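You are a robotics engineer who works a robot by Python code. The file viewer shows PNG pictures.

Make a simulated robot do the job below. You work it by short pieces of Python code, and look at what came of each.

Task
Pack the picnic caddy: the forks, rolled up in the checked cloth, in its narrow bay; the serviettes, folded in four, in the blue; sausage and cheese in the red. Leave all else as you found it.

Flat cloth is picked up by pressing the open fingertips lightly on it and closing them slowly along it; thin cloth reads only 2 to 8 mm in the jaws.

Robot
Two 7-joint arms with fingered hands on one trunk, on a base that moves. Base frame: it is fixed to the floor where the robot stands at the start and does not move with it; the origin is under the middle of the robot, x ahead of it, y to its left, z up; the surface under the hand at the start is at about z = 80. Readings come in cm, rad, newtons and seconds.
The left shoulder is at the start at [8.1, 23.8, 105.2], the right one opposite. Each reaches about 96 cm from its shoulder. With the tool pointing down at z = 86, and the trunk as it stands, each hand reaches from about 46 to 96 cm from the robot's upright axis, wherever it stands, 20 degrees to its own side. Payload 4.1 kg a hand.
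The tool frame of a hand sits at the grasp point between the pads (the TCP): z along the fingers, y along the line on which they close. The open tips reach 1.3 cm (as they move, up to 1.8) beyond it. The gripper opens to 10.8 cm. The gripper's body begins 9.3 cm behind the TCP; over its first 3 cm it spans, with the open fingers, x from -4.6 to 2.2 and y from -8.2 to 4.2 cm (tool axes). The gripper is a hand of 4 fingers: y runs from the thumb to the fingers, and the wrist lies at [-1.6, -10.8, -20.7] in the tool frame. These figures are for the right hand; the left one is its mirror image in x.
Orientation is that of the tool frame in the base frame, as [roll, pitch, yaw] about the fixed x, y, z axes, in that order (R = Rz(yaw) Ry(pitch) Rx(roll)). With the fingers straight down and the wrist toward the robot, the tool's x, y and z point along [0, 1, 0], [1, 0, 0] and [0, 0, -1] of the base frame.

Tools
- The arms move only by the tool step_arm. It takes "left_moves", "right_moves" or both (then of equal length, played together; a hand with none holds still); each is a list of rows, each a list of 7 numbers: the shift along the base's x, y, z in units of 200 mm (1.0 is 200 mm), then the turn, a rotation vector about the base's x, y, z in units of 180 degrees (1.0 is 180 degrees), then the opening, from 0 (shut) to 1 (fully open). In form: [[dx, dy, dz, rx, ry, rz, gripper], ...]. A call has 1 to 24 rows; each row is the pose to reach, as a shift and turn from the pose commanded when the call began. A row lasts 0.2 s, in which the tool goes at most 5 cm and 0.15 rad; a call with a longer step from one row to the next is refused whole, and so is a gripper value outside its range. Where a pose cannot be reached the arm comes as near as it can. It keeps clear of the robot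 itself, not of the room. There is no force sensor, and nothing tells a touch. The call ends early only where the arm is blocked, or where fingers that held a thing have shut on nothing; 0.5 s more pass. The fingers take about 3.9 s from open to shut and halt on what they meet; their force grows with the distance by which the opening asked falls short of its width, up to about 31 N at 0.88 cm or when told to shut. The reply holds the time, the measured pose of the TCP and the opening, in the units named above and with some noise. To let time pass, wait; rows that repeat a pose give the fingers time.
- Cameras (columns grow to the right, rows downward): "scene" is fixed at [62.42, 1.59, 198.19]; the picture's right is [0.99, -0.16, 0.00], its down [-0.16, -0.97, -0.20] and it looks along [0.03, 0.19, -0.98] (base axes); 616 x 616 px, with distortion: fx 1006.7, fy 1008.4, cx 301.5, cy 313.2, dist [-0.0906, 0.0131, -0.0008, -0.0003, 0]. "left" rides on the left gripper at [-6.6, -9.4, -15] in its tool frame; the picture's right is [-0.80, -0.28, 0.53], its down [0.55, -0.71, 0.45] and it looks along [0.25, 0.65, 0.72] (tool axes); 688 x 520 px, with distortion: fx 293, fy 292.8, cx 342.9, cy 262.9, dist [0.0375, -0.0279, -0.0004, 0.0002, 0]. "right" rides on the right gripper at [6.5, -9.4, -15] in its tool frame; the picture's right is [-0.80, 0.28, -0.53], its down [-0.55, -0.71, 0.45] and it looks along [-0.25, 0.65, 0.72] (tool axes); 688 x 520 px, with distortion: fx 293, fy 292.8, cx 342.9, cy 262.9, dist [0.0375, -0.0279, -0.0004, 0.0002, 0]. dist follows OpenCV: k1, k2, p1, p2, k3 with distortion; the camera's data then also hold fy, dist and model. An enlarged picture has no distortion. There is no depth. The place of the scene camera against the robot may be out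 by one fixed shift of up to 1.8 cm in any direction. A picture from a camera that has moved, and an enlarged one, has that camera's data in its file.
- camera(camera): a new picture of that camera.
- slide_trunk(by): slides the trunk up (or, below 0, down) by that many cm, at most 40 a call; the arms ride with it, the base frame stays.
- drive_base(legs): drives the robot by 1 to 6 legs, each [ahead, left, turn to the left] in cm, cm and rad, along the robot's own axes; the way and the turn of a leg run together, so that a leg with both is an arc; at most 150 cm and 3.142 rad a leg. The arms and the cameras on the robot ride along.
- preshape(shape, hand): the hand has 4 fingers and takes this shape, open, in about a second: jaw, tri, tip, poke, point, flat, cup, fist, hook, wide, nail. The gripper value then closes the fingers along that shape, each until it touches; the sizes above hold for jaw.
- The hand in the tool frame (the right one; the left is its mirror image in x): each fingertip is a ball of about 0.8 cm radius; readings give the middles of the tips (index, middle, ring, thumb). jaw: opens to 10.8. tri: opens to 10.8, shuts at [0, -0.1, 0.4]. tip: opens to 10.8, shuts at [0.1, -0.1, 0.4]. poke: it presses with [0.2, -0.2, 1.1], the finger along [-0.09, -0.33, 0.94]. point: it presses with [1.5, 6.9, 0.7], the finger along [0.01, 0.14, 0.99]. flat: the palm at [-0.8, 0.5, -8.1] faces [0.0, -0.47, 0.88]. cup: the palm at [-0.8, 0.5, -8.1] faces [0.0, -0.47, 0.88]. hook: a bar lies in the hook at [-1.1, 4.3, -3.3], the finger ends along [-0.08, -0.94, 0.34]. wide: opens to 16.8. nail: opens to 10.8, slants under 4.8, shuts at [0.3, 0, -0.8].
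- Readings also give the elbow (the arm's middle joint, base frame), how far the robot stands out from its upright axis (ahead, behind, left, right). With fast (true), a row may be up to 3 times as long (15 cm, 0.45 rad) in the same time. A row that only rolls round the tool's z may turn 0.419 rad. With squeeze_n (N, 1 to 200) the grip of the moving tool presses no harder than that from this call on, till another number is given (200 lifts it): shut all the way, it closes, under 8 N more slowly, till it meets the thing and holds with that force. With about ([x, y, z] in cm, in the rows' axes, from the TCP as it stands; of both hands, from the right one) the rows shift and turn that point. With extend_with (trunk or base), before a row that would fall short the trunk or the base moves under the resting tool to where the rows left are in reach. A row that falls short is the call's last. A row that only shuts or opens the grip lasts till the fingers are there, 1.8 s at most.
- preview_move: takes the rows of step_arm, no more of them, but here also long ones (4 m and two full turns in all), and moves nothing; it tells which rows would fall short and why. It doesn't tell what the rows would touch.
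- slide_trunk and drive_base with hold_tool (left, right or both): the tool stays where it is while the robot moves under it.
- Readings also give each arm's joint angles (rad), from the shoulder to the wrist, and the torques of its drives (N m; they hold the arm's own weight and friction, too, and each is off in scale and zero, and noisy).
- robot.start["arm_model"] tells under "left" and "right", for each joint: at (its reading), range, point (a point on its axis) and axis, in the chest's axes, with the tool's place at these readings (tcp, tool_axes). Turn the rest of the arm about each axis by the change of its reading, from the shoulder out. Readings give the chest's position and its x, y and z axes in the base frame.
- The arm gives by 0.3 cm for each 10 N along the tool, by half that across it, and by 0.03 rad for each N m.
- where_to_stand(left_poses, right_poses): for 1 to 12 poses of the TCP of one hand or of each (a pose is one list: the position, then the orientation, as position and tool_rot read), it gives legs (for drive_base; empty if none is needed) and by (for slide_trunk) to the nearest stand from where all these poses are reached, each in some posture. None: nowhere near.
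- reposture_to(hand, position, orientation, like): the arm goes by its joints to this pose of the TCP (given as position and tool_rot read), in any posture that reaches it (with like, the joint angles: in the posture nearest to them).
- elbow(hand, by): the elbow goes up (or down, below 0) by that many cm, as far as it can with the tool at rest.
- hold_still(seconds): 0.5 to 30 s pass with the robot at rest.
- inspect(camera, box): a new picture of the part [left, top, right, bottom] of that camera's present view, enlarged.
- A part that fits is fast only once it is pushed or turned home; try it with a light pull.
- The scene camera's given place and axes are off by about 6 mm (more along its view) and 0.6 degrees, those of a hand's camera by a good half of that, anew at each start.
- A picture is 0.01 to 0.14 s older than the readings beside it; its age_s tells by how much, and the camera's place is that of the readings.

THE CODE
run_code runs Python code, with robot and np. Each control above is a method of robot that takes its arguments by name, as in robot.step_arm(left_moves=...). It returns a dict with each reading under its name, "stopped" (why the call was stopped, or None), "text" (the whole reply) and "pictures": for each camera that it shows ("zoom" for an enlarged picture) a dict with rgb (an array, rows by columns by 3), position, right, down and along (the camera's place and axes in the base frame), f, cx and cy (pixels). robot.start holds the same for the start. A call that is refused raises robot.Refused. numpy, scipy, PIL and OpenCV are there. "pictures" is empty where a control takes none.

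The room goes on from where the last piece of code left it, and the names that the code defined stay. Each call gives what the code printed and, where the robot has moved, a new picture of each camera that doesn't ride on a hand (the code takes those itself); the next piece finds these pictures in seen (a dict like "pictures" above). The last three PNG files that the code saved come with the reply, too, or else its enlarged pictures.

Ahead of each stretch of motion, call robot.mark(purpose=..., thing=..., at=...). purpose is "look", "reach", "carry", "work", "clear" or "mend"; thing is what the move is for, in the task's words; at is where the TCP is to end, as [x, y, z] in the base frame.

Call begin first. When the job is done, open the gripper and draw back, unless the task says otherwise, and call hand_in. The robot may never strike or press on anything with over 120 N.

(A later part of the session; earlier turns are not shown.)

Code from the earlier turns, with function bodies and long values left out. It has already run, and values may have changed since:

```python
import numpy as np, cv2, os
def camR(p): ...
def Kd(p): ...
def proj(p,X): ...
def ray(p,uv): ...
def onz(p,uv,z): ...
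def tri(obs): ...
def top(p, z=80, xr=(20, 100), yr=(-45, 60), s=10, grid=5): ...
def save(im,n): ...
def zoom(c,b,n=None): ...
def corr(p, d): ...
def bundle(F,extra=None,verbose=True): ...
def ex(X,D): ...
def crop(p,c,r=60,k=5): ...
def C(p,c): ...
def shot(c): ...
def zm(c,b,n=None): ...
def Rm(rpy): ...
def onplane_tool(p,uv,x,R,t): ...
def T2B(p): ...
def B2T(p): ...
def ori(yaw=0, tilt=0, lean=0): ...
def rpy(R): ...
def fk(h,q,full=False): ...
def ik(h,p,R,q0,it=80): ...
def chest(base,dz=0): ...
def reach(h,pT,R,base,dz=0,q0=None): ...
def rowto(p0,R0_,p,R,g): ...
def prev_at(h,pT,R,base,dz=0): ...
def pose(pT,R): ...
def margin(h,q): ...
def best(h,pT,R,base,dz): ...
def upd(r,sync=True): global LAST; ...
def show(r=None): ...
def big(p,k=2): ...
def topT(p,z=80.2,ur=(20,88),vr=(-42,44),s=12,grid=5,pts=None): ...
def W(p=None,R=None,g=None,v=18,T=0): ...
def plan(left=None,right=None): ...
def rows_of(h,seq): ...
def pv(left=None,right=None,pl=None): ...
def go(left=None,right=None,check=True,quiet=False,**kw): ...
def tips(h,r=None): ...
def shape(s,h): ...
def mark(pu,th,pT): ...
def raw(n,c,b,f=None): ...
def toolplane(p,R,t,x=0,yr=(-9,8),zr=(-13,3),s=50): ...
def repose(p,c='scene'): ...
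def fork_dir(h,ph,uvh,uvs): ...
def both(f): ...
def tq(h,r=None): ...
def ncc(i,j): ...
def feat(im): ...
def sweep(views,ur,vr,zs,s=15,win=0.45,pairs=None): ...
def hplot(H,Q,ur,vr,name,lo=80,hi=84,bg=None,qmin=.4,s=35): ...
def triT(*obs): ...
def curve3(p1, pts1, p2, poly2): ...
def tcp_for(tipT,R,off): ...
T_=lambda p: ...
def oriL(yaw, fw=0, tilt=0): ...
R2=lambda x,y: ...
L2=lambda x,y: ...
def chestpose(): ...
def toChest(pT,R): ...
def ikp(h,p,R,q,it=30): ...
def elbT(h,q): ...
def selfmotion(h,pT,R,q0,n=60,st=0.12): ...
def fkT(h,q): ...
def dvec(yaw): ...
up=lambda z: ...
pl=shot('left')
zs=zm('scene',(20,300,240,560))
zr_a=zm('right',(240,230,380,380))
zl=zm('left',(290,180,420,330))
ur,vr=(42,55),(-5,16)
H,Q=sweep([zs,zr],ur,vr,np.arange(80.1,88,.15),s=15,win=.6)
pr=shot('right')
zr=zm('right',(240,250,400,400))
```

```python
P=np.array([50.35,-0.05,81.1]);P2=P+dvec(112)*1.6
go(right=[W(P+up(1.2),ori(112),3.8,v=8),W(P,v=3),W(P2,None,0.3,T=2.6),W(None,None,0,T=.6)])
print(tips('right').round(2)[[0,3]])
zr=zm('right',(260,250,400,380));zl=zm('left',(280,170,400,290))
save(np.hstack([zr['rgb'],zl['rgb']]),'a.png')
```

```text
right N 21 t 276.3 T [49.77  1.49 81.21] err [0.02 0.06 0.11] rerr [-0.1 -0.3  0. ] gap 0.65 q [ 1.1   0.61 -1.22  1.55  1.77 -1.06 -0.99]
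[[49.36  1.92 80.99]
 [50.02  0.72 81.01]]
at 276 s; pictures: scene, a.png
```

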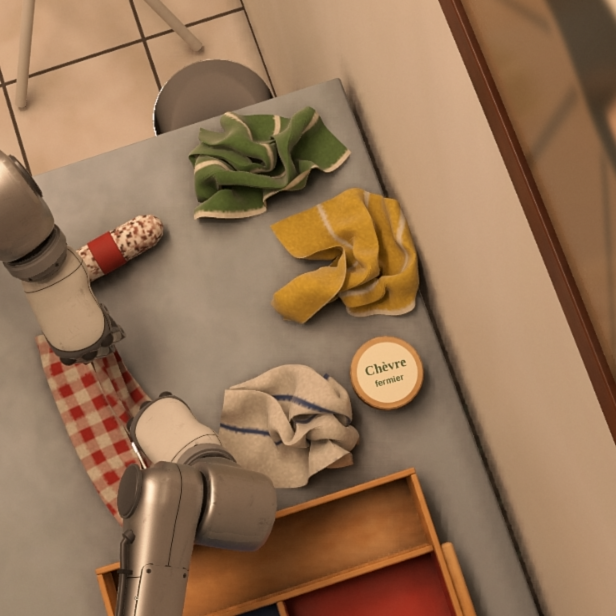

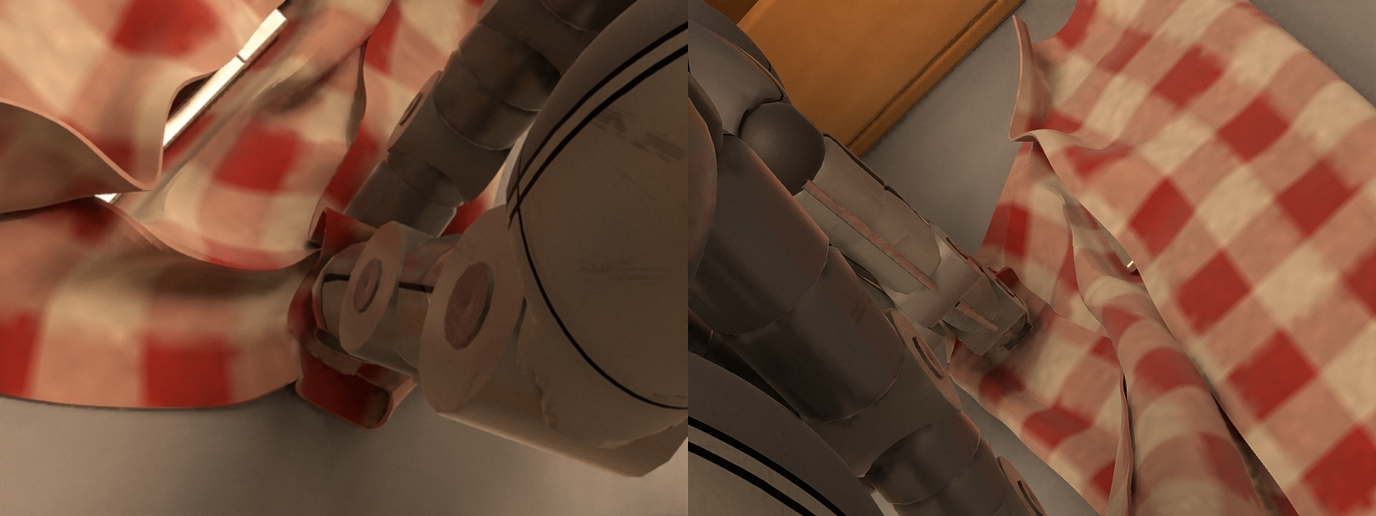

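```python
mark('work','checked cloth',(38.3,15.8,84))
go(left=[W((45,15.7,87.6),oriL(-86,-10),v=6),W((43,15.8,87.8),oriL(-85,-15),v=6),W((40.3,15.8,86.3),oriL(-84,-22),v=6),W((38.3,15.8,84.3),oriL(-84,-28),v=6)],
   right=[W((48.6,0.4,84),oriL(104,-5),v=5),W((46,-0.4,85.7),oriL(98,-13),v=6),W((43.6,-0.6,85.2),oriL(95,-22),v=6),W((42,-0.7,84.3),oriL(94,-28),v=6)])
pl=shot('left');pr=shot('right')
save(big(pl),'a.png');save(big(pr),'b.png')
zs=zm('scene',(10,300,240,560)); save(topT(zs,82,(34,54),(-9,22),34,2),'c.png')
```

```text
left N 12 t 279.3 T [38.34 15.82 84.28] err [ 0.04  0.02 -0.02] rerr [-0.  0.  0.] gap 0.3 q [ 0.4   0.97 -0.96  2.39  0.52 -0.88 -0.24]
right N 12 t 279.3 T [41.99 -0.71 84.33] err [-0.01 -0.01  0.03] rerr [-0.   0.1 -0. ] gap 0.63 q [ 0.8   0.85 -1.29  2.24  0.55 -0.87 -0.12]
at 281 s; pictures: scene, a.png, b.png, c.png
```

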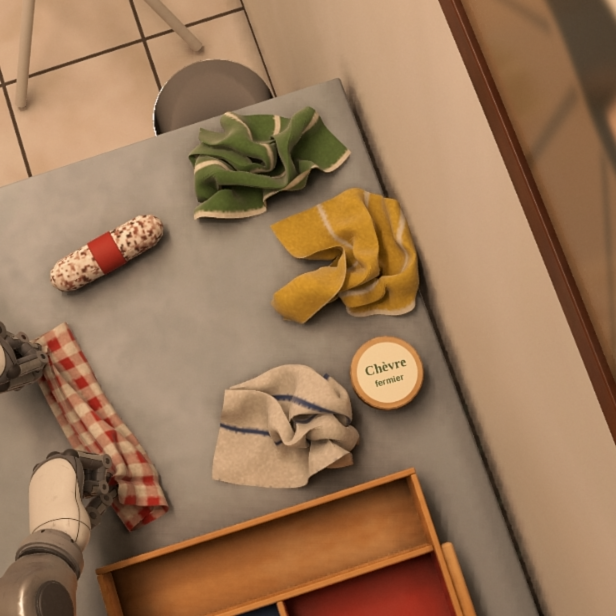

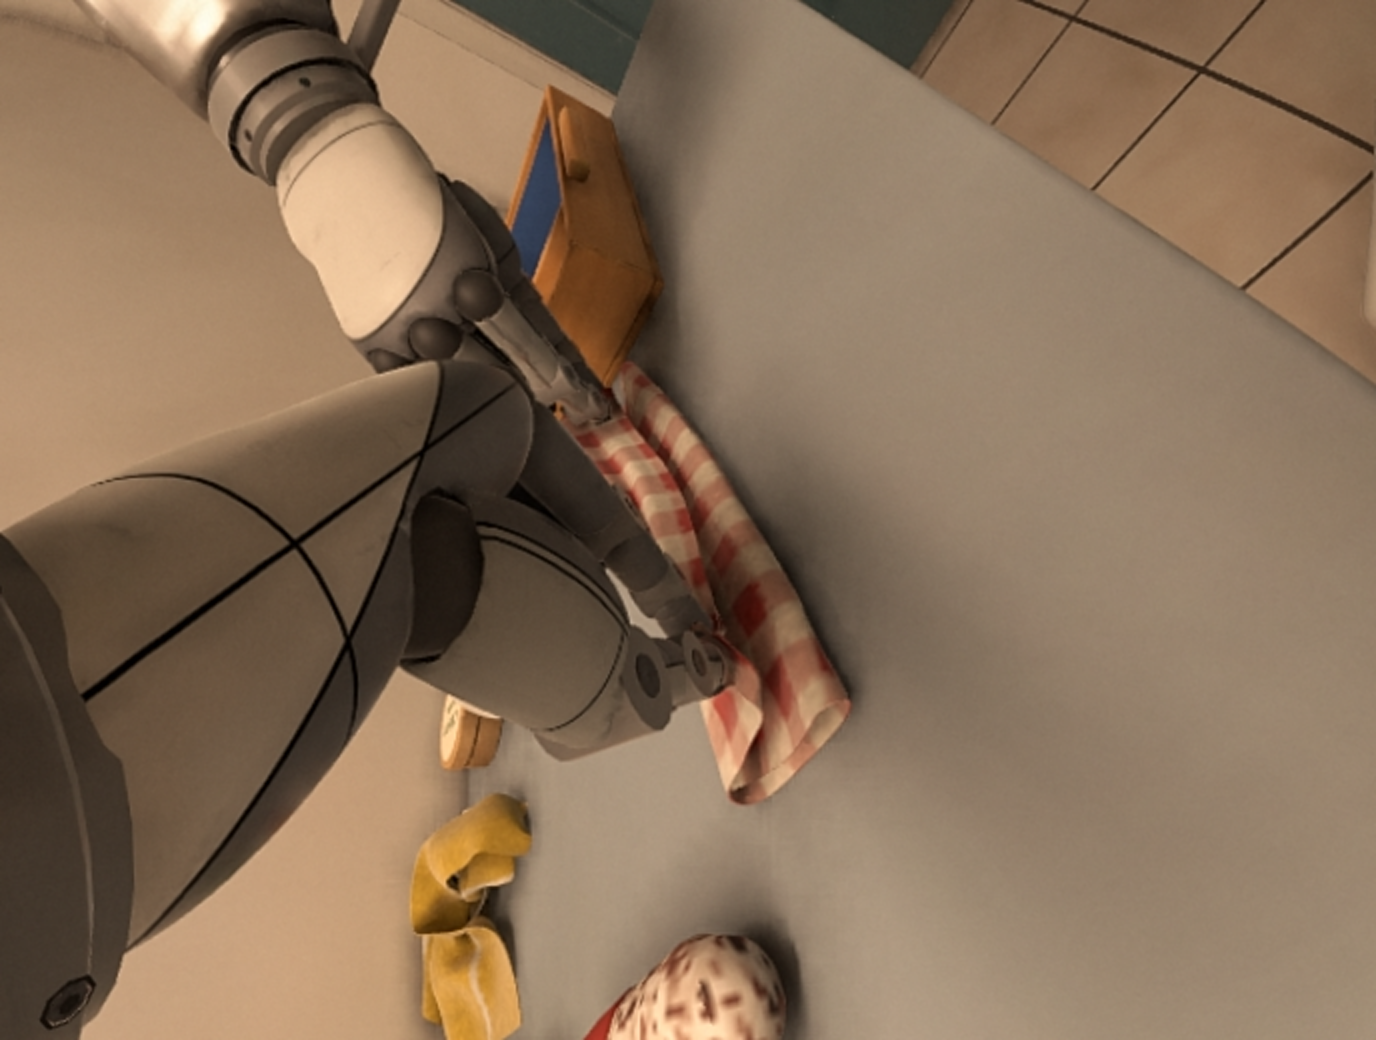

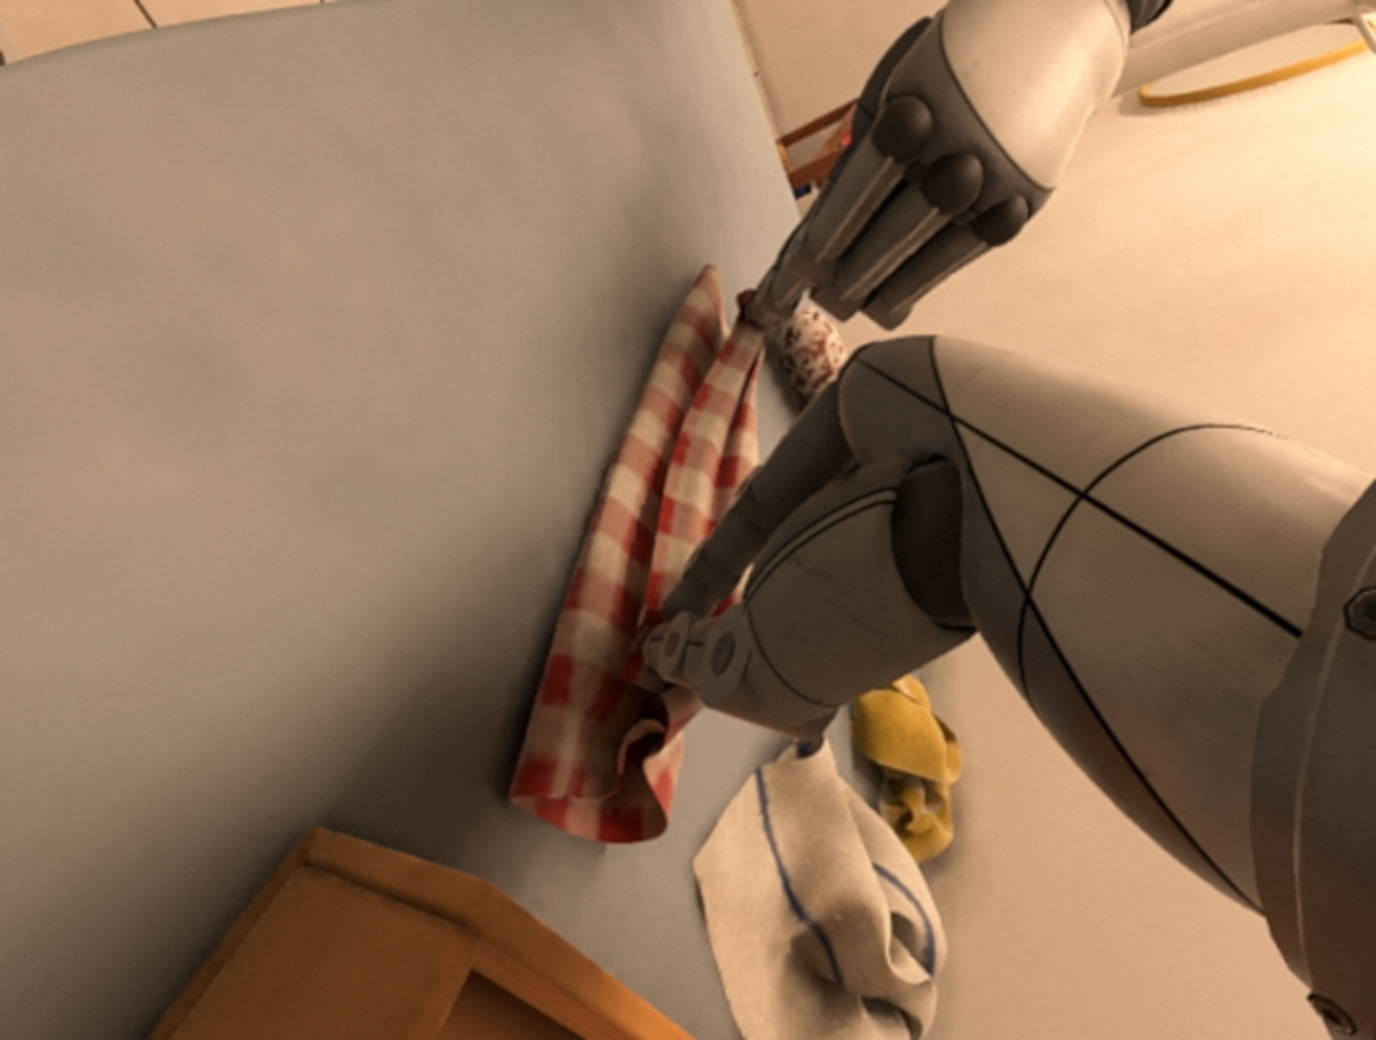

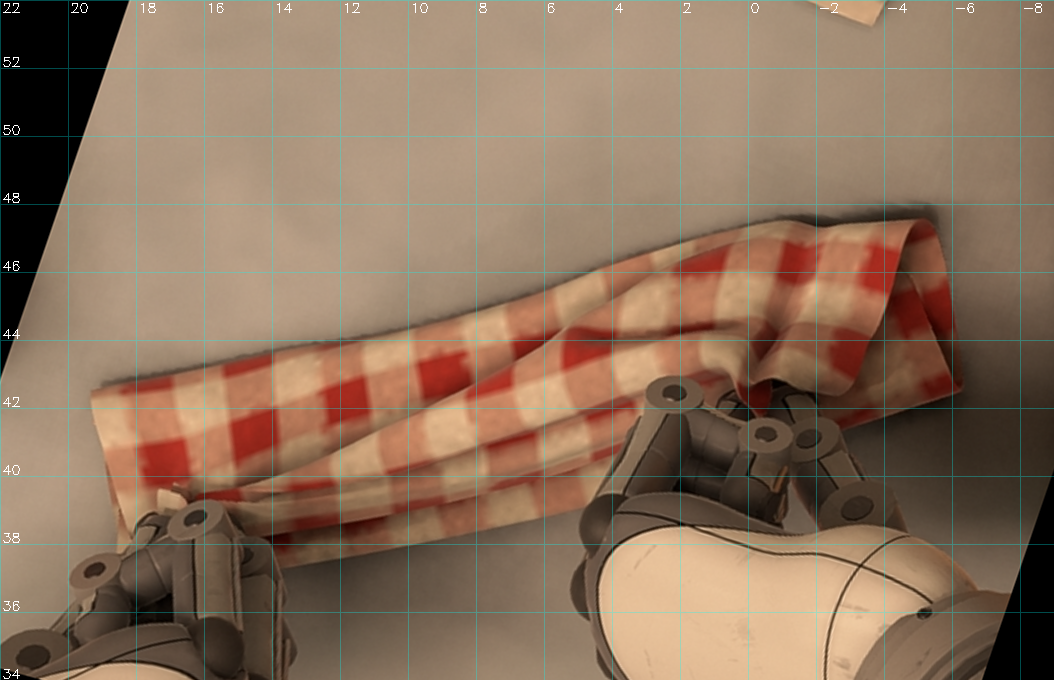

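```python
go(left=[W((37.3,15.7,83.6),oriL(-82,-30),v=4)],right=[W((39.4,-1.2,83.7),oriL(96,-32),v=4)])
zl=zm('left',(270,160,470,420));zr=zm('right',(220,120,420,430))
save(big(zl),'a.png');save(big(zr),'b.png')
zs=zm('scene',(10,300,240,560)); save(topT(zs,82,(32,52),(-9,22),34,2),'c.png')
```

```text
left N 5 t 284.0 T [37.33 15.67 83.61] err [ 0.03 -0.03  0.01] rerr [ 0.1  0.3 -0.2] gap 0.3 q [ 0.33  0.94 -0.96  2.4   0.41 -0.88 -0.22]
right N 5 t 284.0 T [39.38 -1.19 83.71] err [-0.02  0.01  0.01] rerr [-0.   0.2 -0.1] gap 0.63 q [ 0.72  0.85 -1.31  2.31  0.39 -0.91 -0.12]
at 284 s; pictures: scene, a.png, b.png, c.png
```

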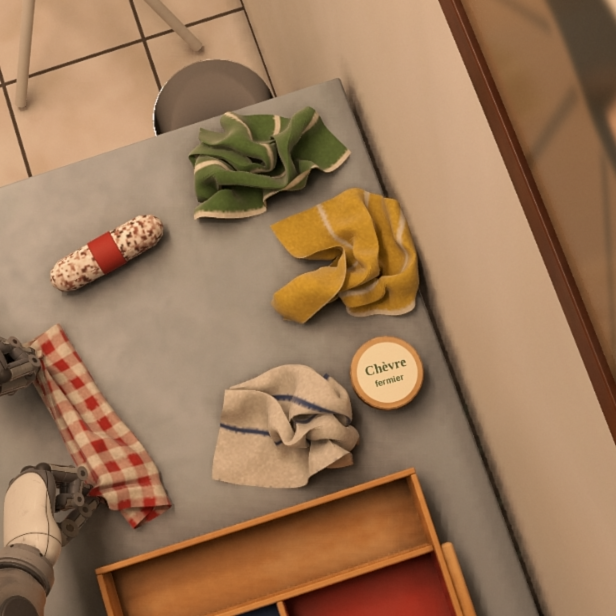

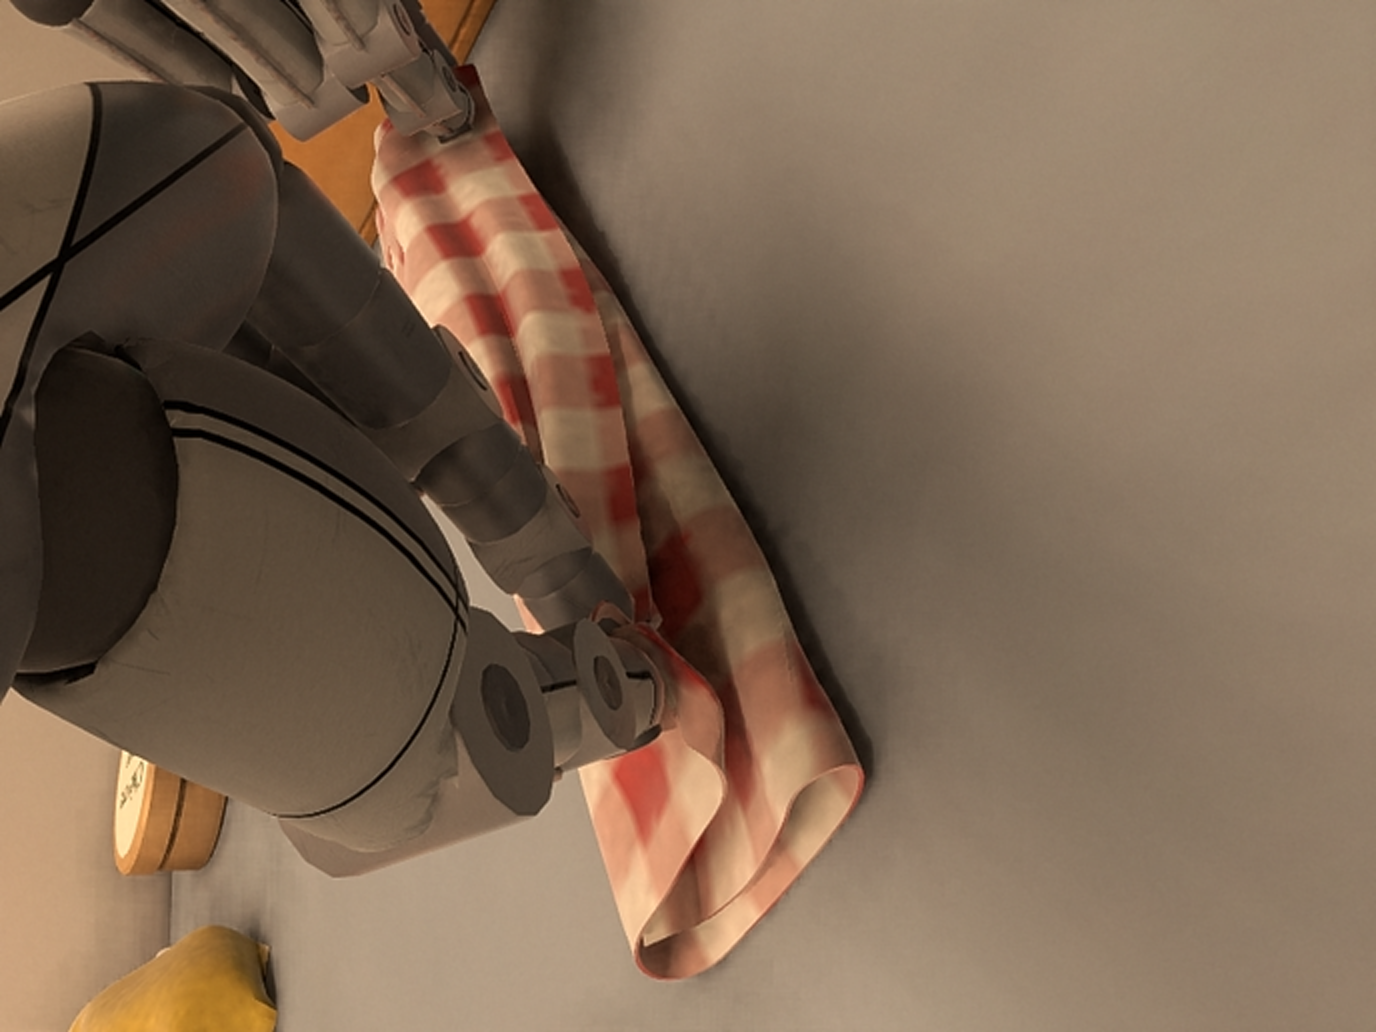

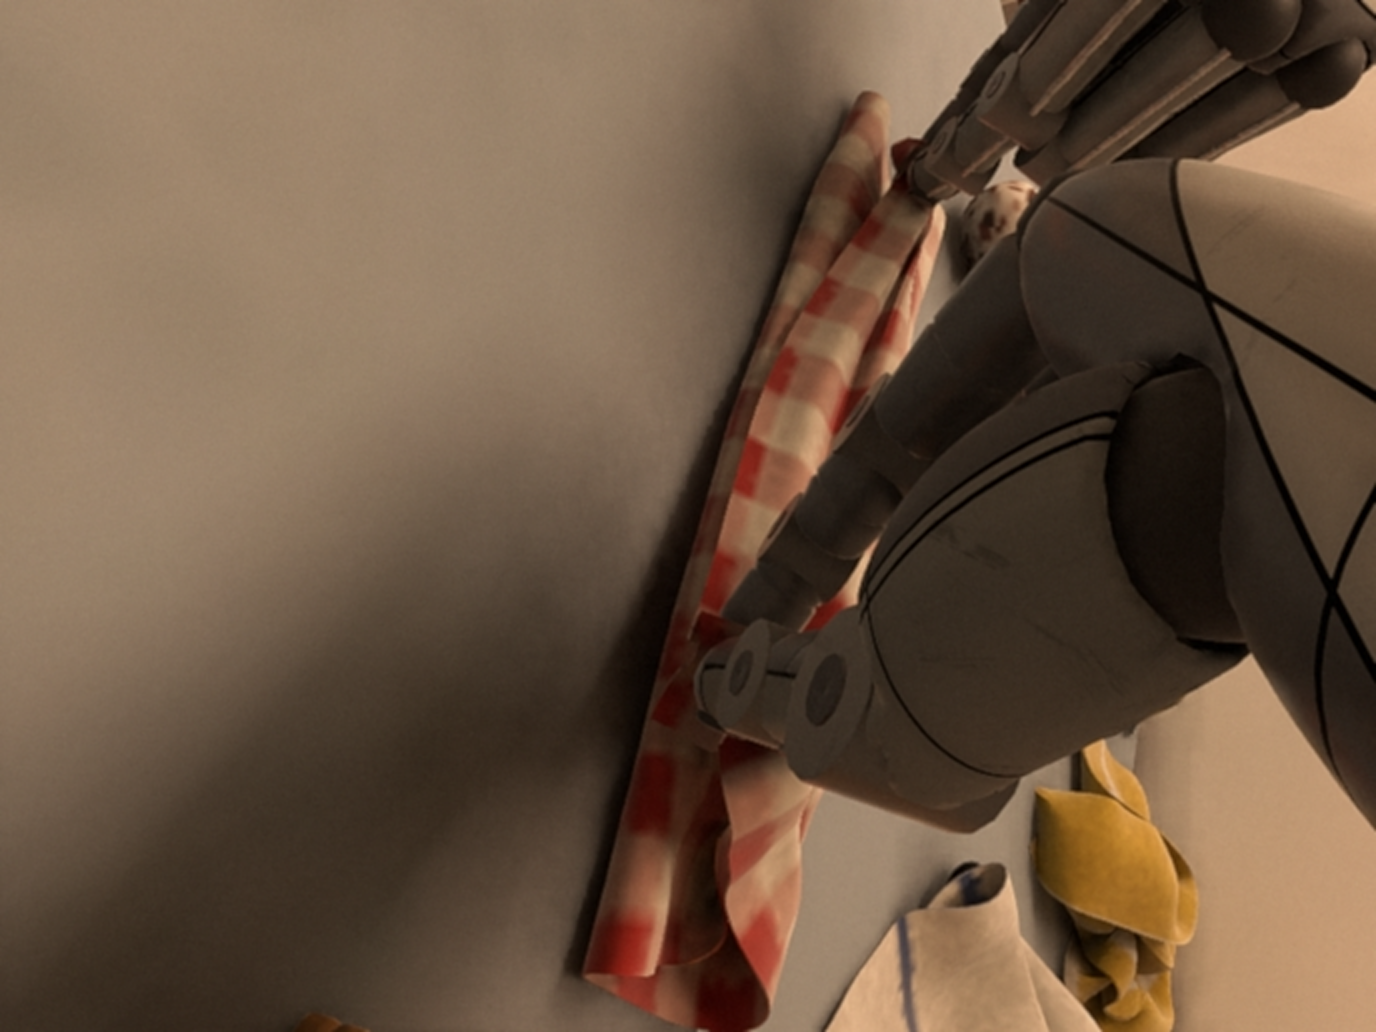

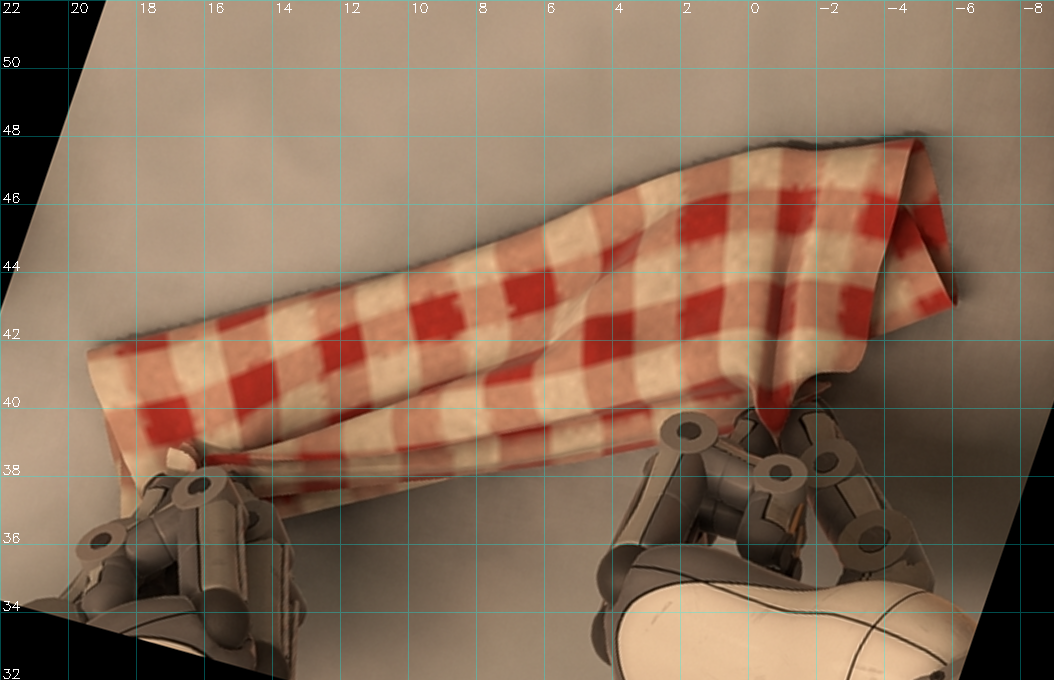

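```python
go(left=[W((36.9,15.7,83.3),v=4),W((36.5,15.7,82.9),v=4)],right=[W((38.0,-1.3,83.2),v=4),W((37.0,-1.4,82.3),v=4)])
zs=zm('scene',(10,300,240,560)); save(topT(zs,82,(32,52),(-9,22),34,2),'c.png')
zl=zm('left',(270,160,470,420));zr=zm('right',(220,120,420,430))
save(big(zl),'a.png');save(big(zr),'b.png')
```

```text
left N 5 t 285.5 T [36.57 15.69 82.92] err [ 0.07 -0.01  0.02] rerr [-0.  -0.1 -0.1] gap 0.3 q [ 0.29  0.93 -0.96  2.4   0.37 -0.86 -0.23]
right N 5 t 285.5 T [36.99 -1.43 82.29] err [-0.01 -0.03 -0.01] rerr [-0.   0.2 -0.1] gap 0.63 q [ 0.66  0.85 -1.33  2.33  0.31 -0.92 -0.11]
at 285 s; pictures: scene, c.png, a.png, b.png
```

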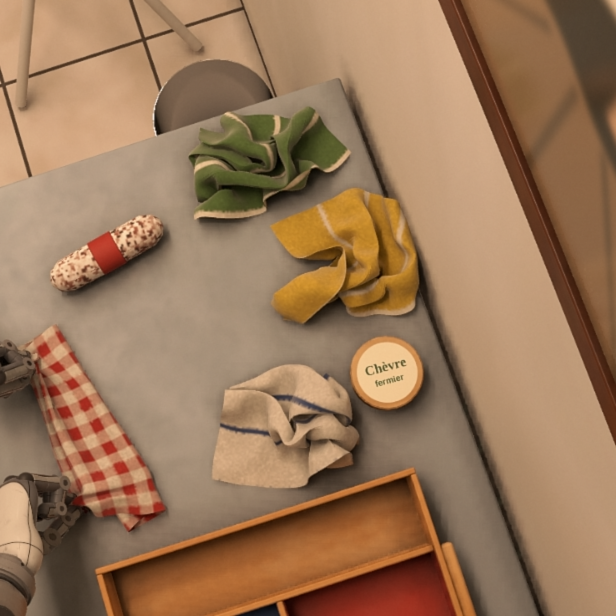

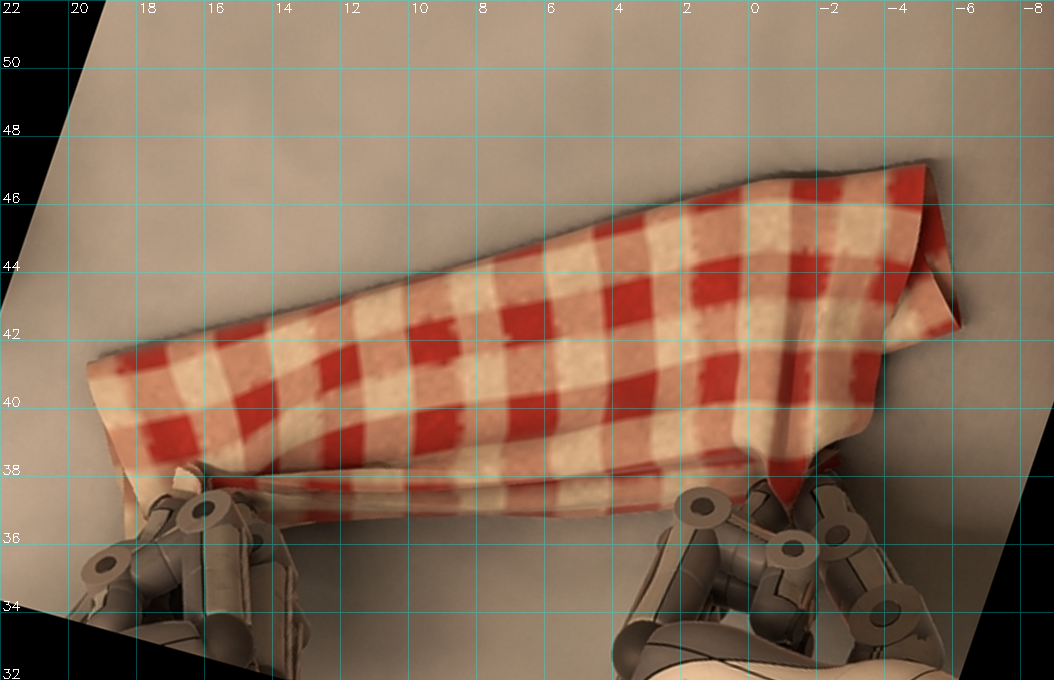

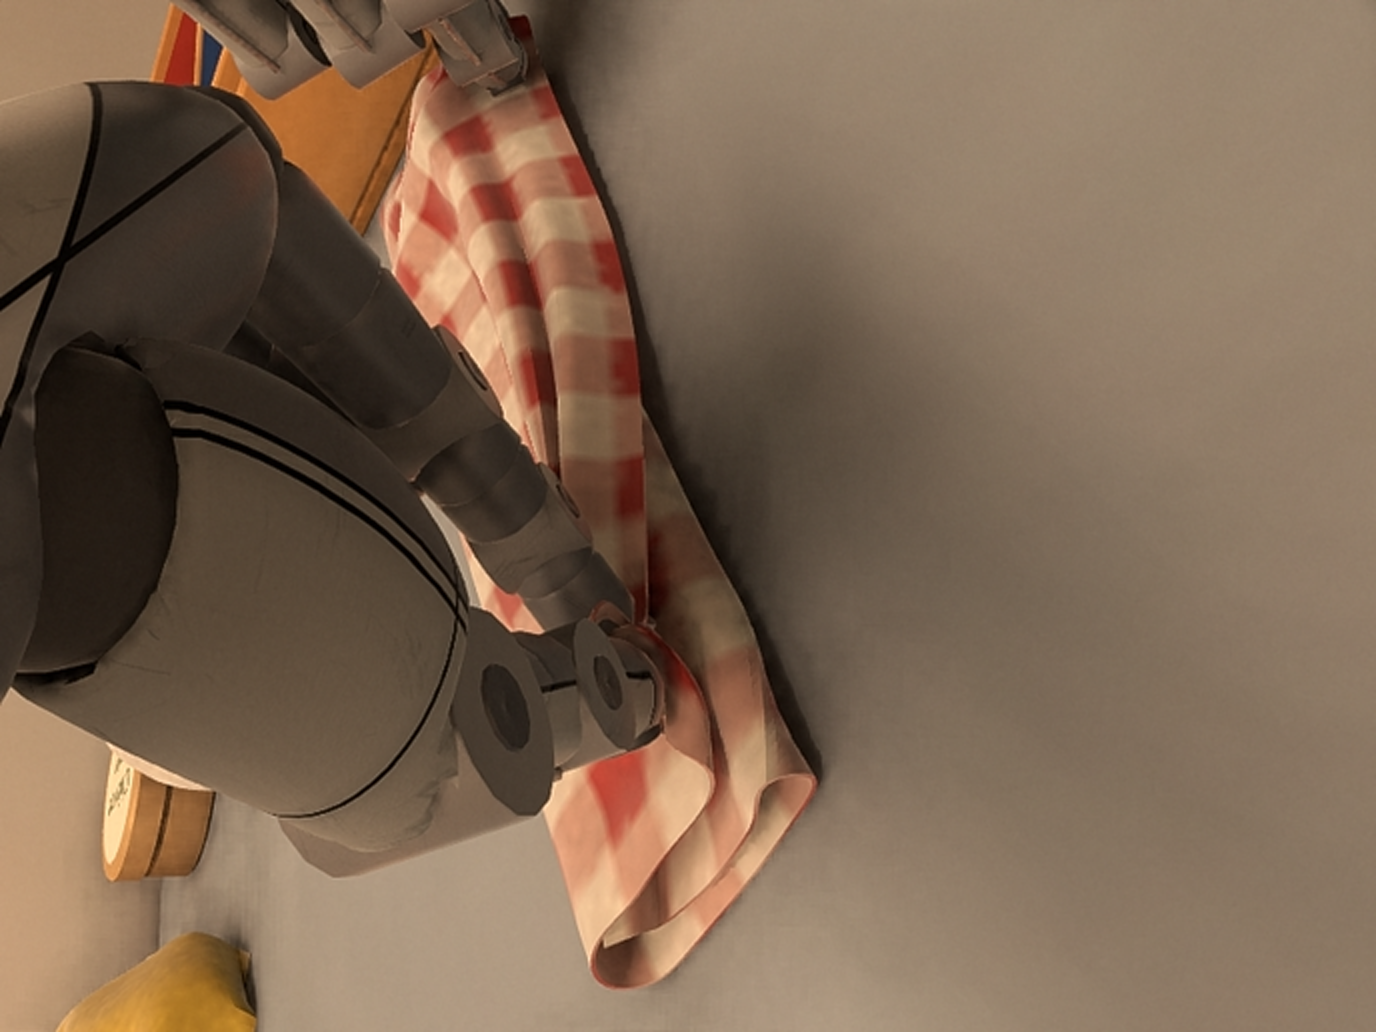

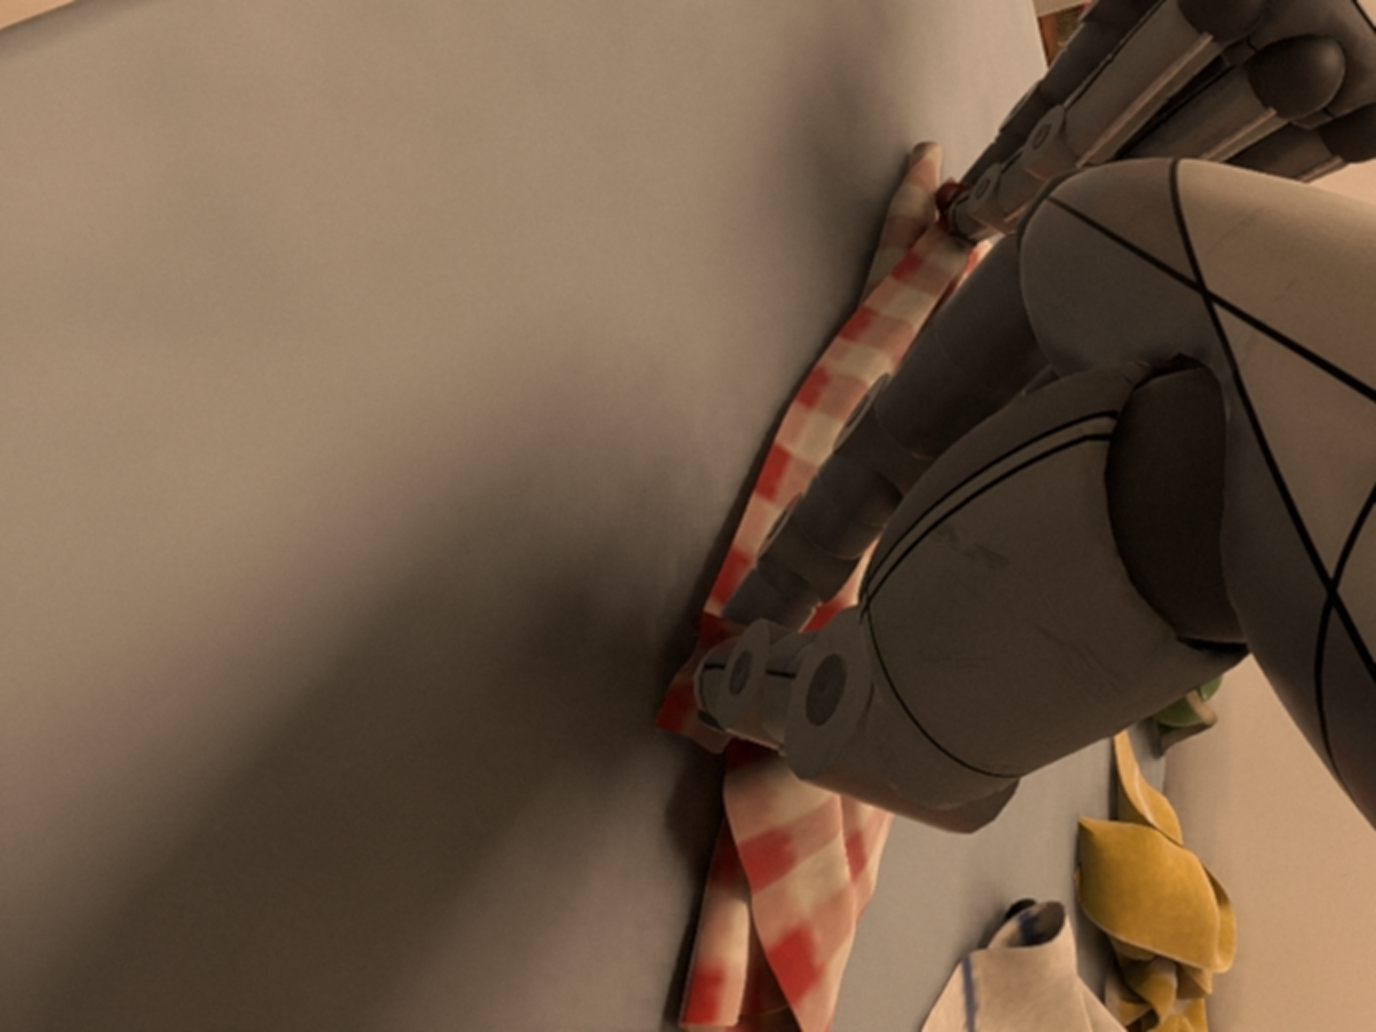

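```python
mark('clear','checked cloth',(38,18.5,88))
go(left=[W((36.4,16.2,82.9),None,2.4,T=1.0),W((36.0,16.8,85.5),oriL(-78,-24),3.2,v=8),W((37.5,18.5,90),oriL(-35,-8),6)],
   right=[W((36.9,-2.0,82.2),None,2.6,T=1.0),W((36.8,-2.4,85.5),oriL(92,-26),3.4,v=8),W((41,-4,90),oriL(50,-8),6)])
zs=zm('scene',(10,300,240,560)); save(topT(zs,81.5,(32,52),(-9,22),34,2),'c.png')
pl=shot('left');pr=shot('right')
save(big(pl),'a.png');save(big(pr),'b.png')
```

```text
left N 16 t 289.4 T [37.54 18.52 90.03] err [0.04 0.02 0.03] rerr [ 0.1  0.  -0.1] gap 5.68 q [ 0.81  1.19 -1.39  2.52  0.23 -1.06  1.16]
right N 16 t 289.4 T [40.99 -3.97 90.01] err [-0.01  0.03  0.01] rerr [-0.1  0.3  0.1] gap 5.68 q [ 0.67  0.83 -1.02  2.38  0.52 -1.23  0.62]
at 289 s; pictures: scene, c.png, a.png, b.png
```

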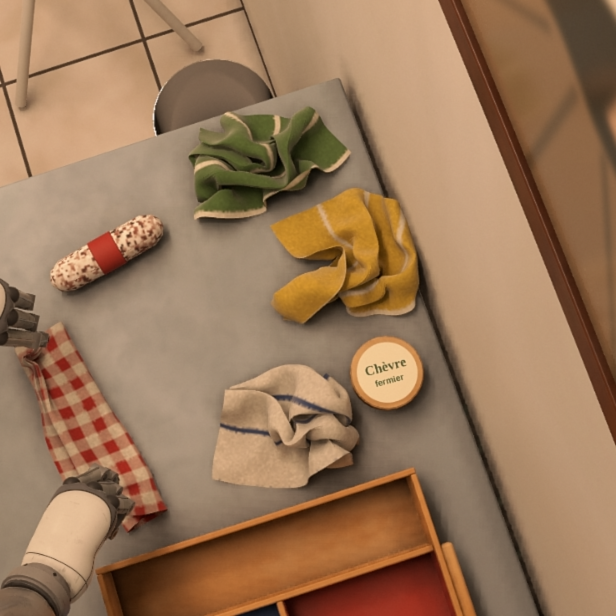

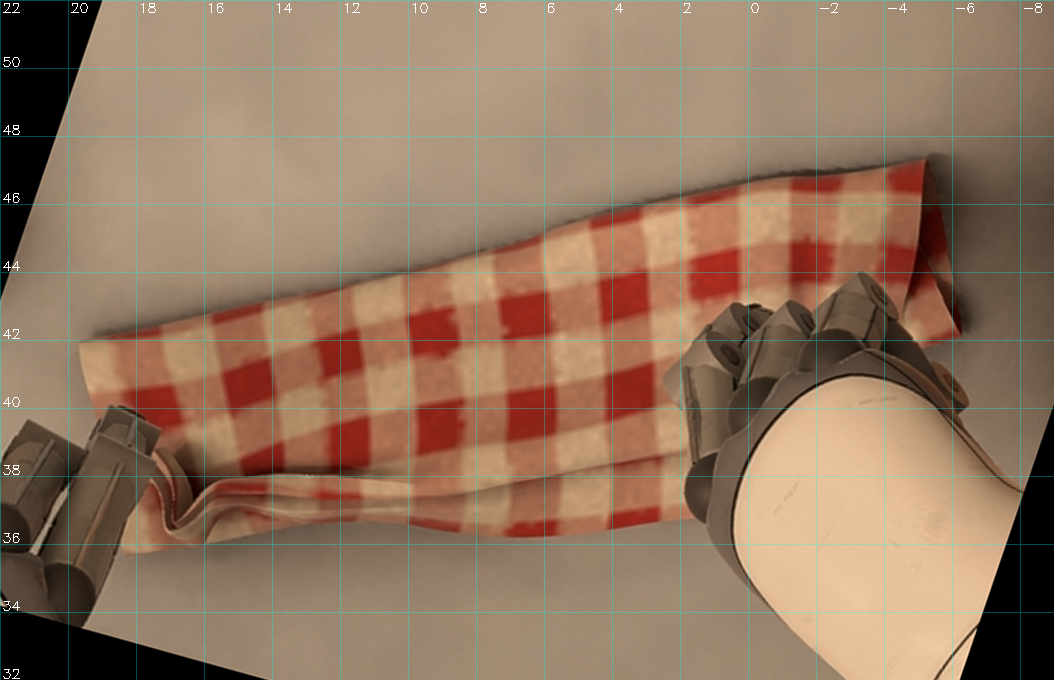

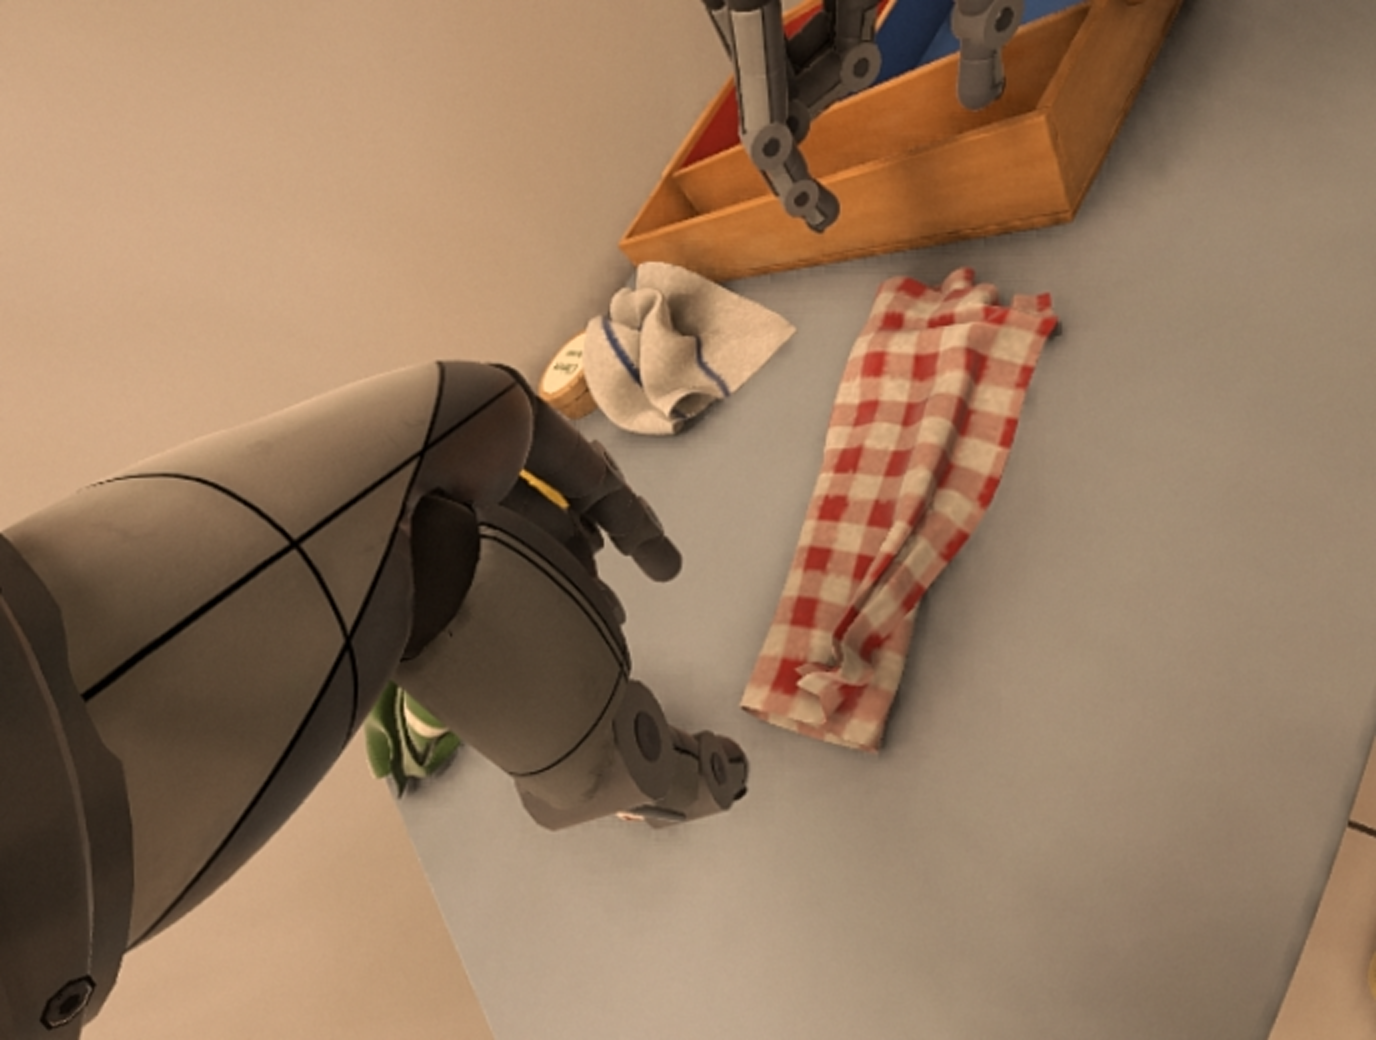

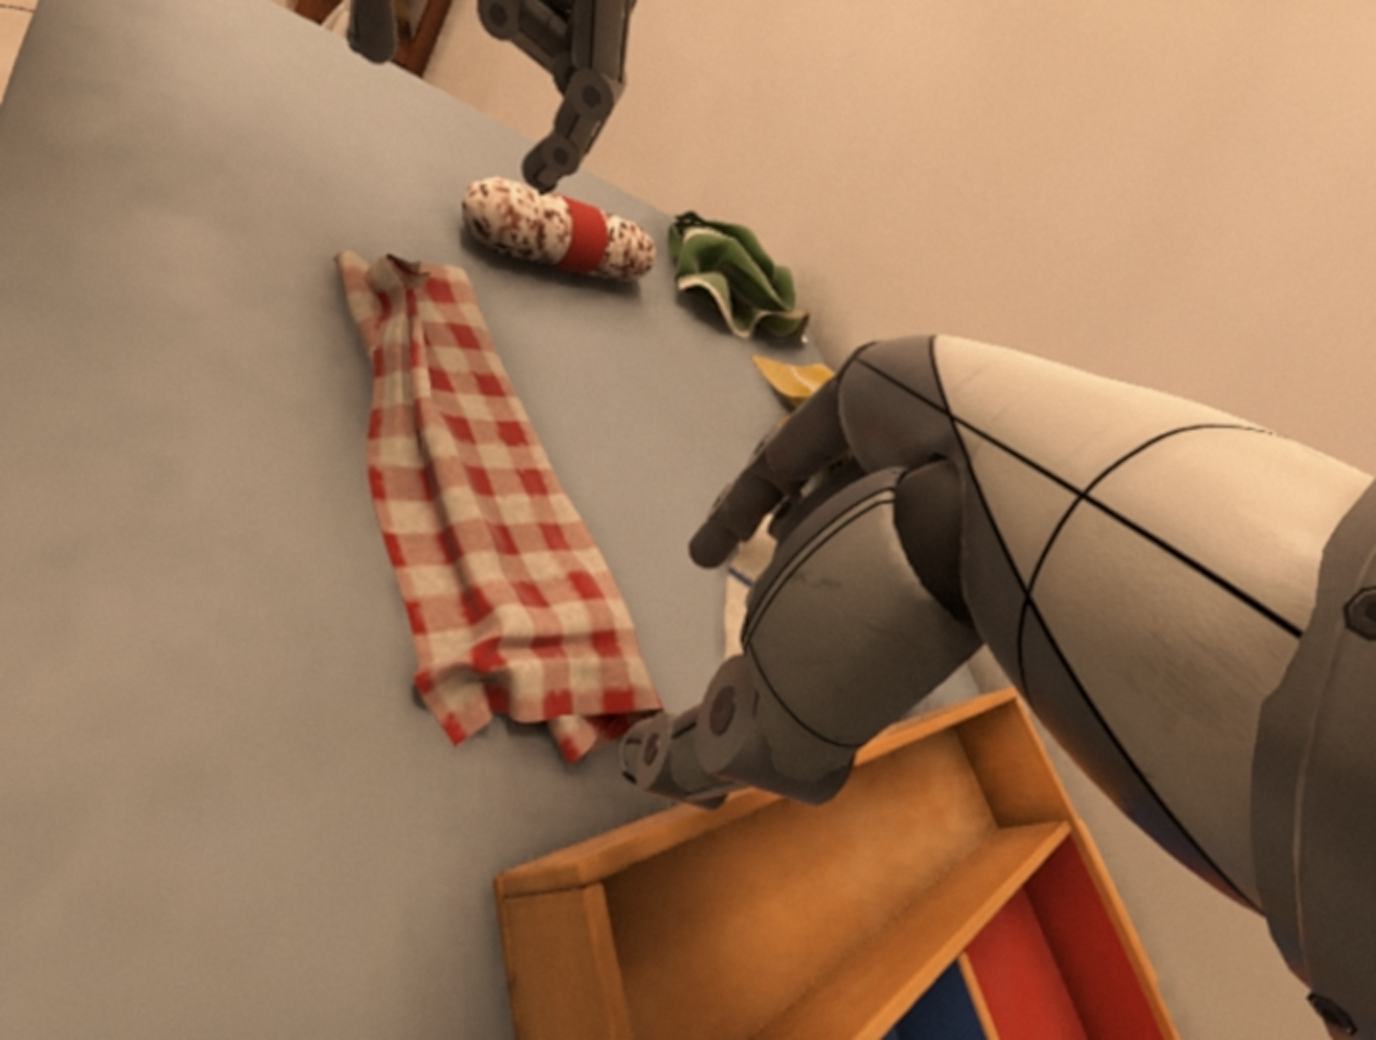

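```python
zl=zm('left',(340,270,500,390));zr=zm('right',(190,270,350,390))
save(np.hstack([zl['rgb'],zr['rgb']]),'a.png')
zL=zm('left',(330,110,570,390));zR=zm('right',(140,110,380,390))
ur,vr=(33,50),(-8,22)
H,Q=sweep([zs,zL,zR],ur,vr,np.arange(80.0,84.5,.1),s=15,win=.5)
hplot(H,Q,ur,vr,'b.png',80,84,bg=topT(zR,81,ur,vr,35,2),qmin=.4)
save(topT(zL,81,ur,vr,35,2),'c.png')
```

```text
at 289 s; pictures: a.png, b.png, c.png
```

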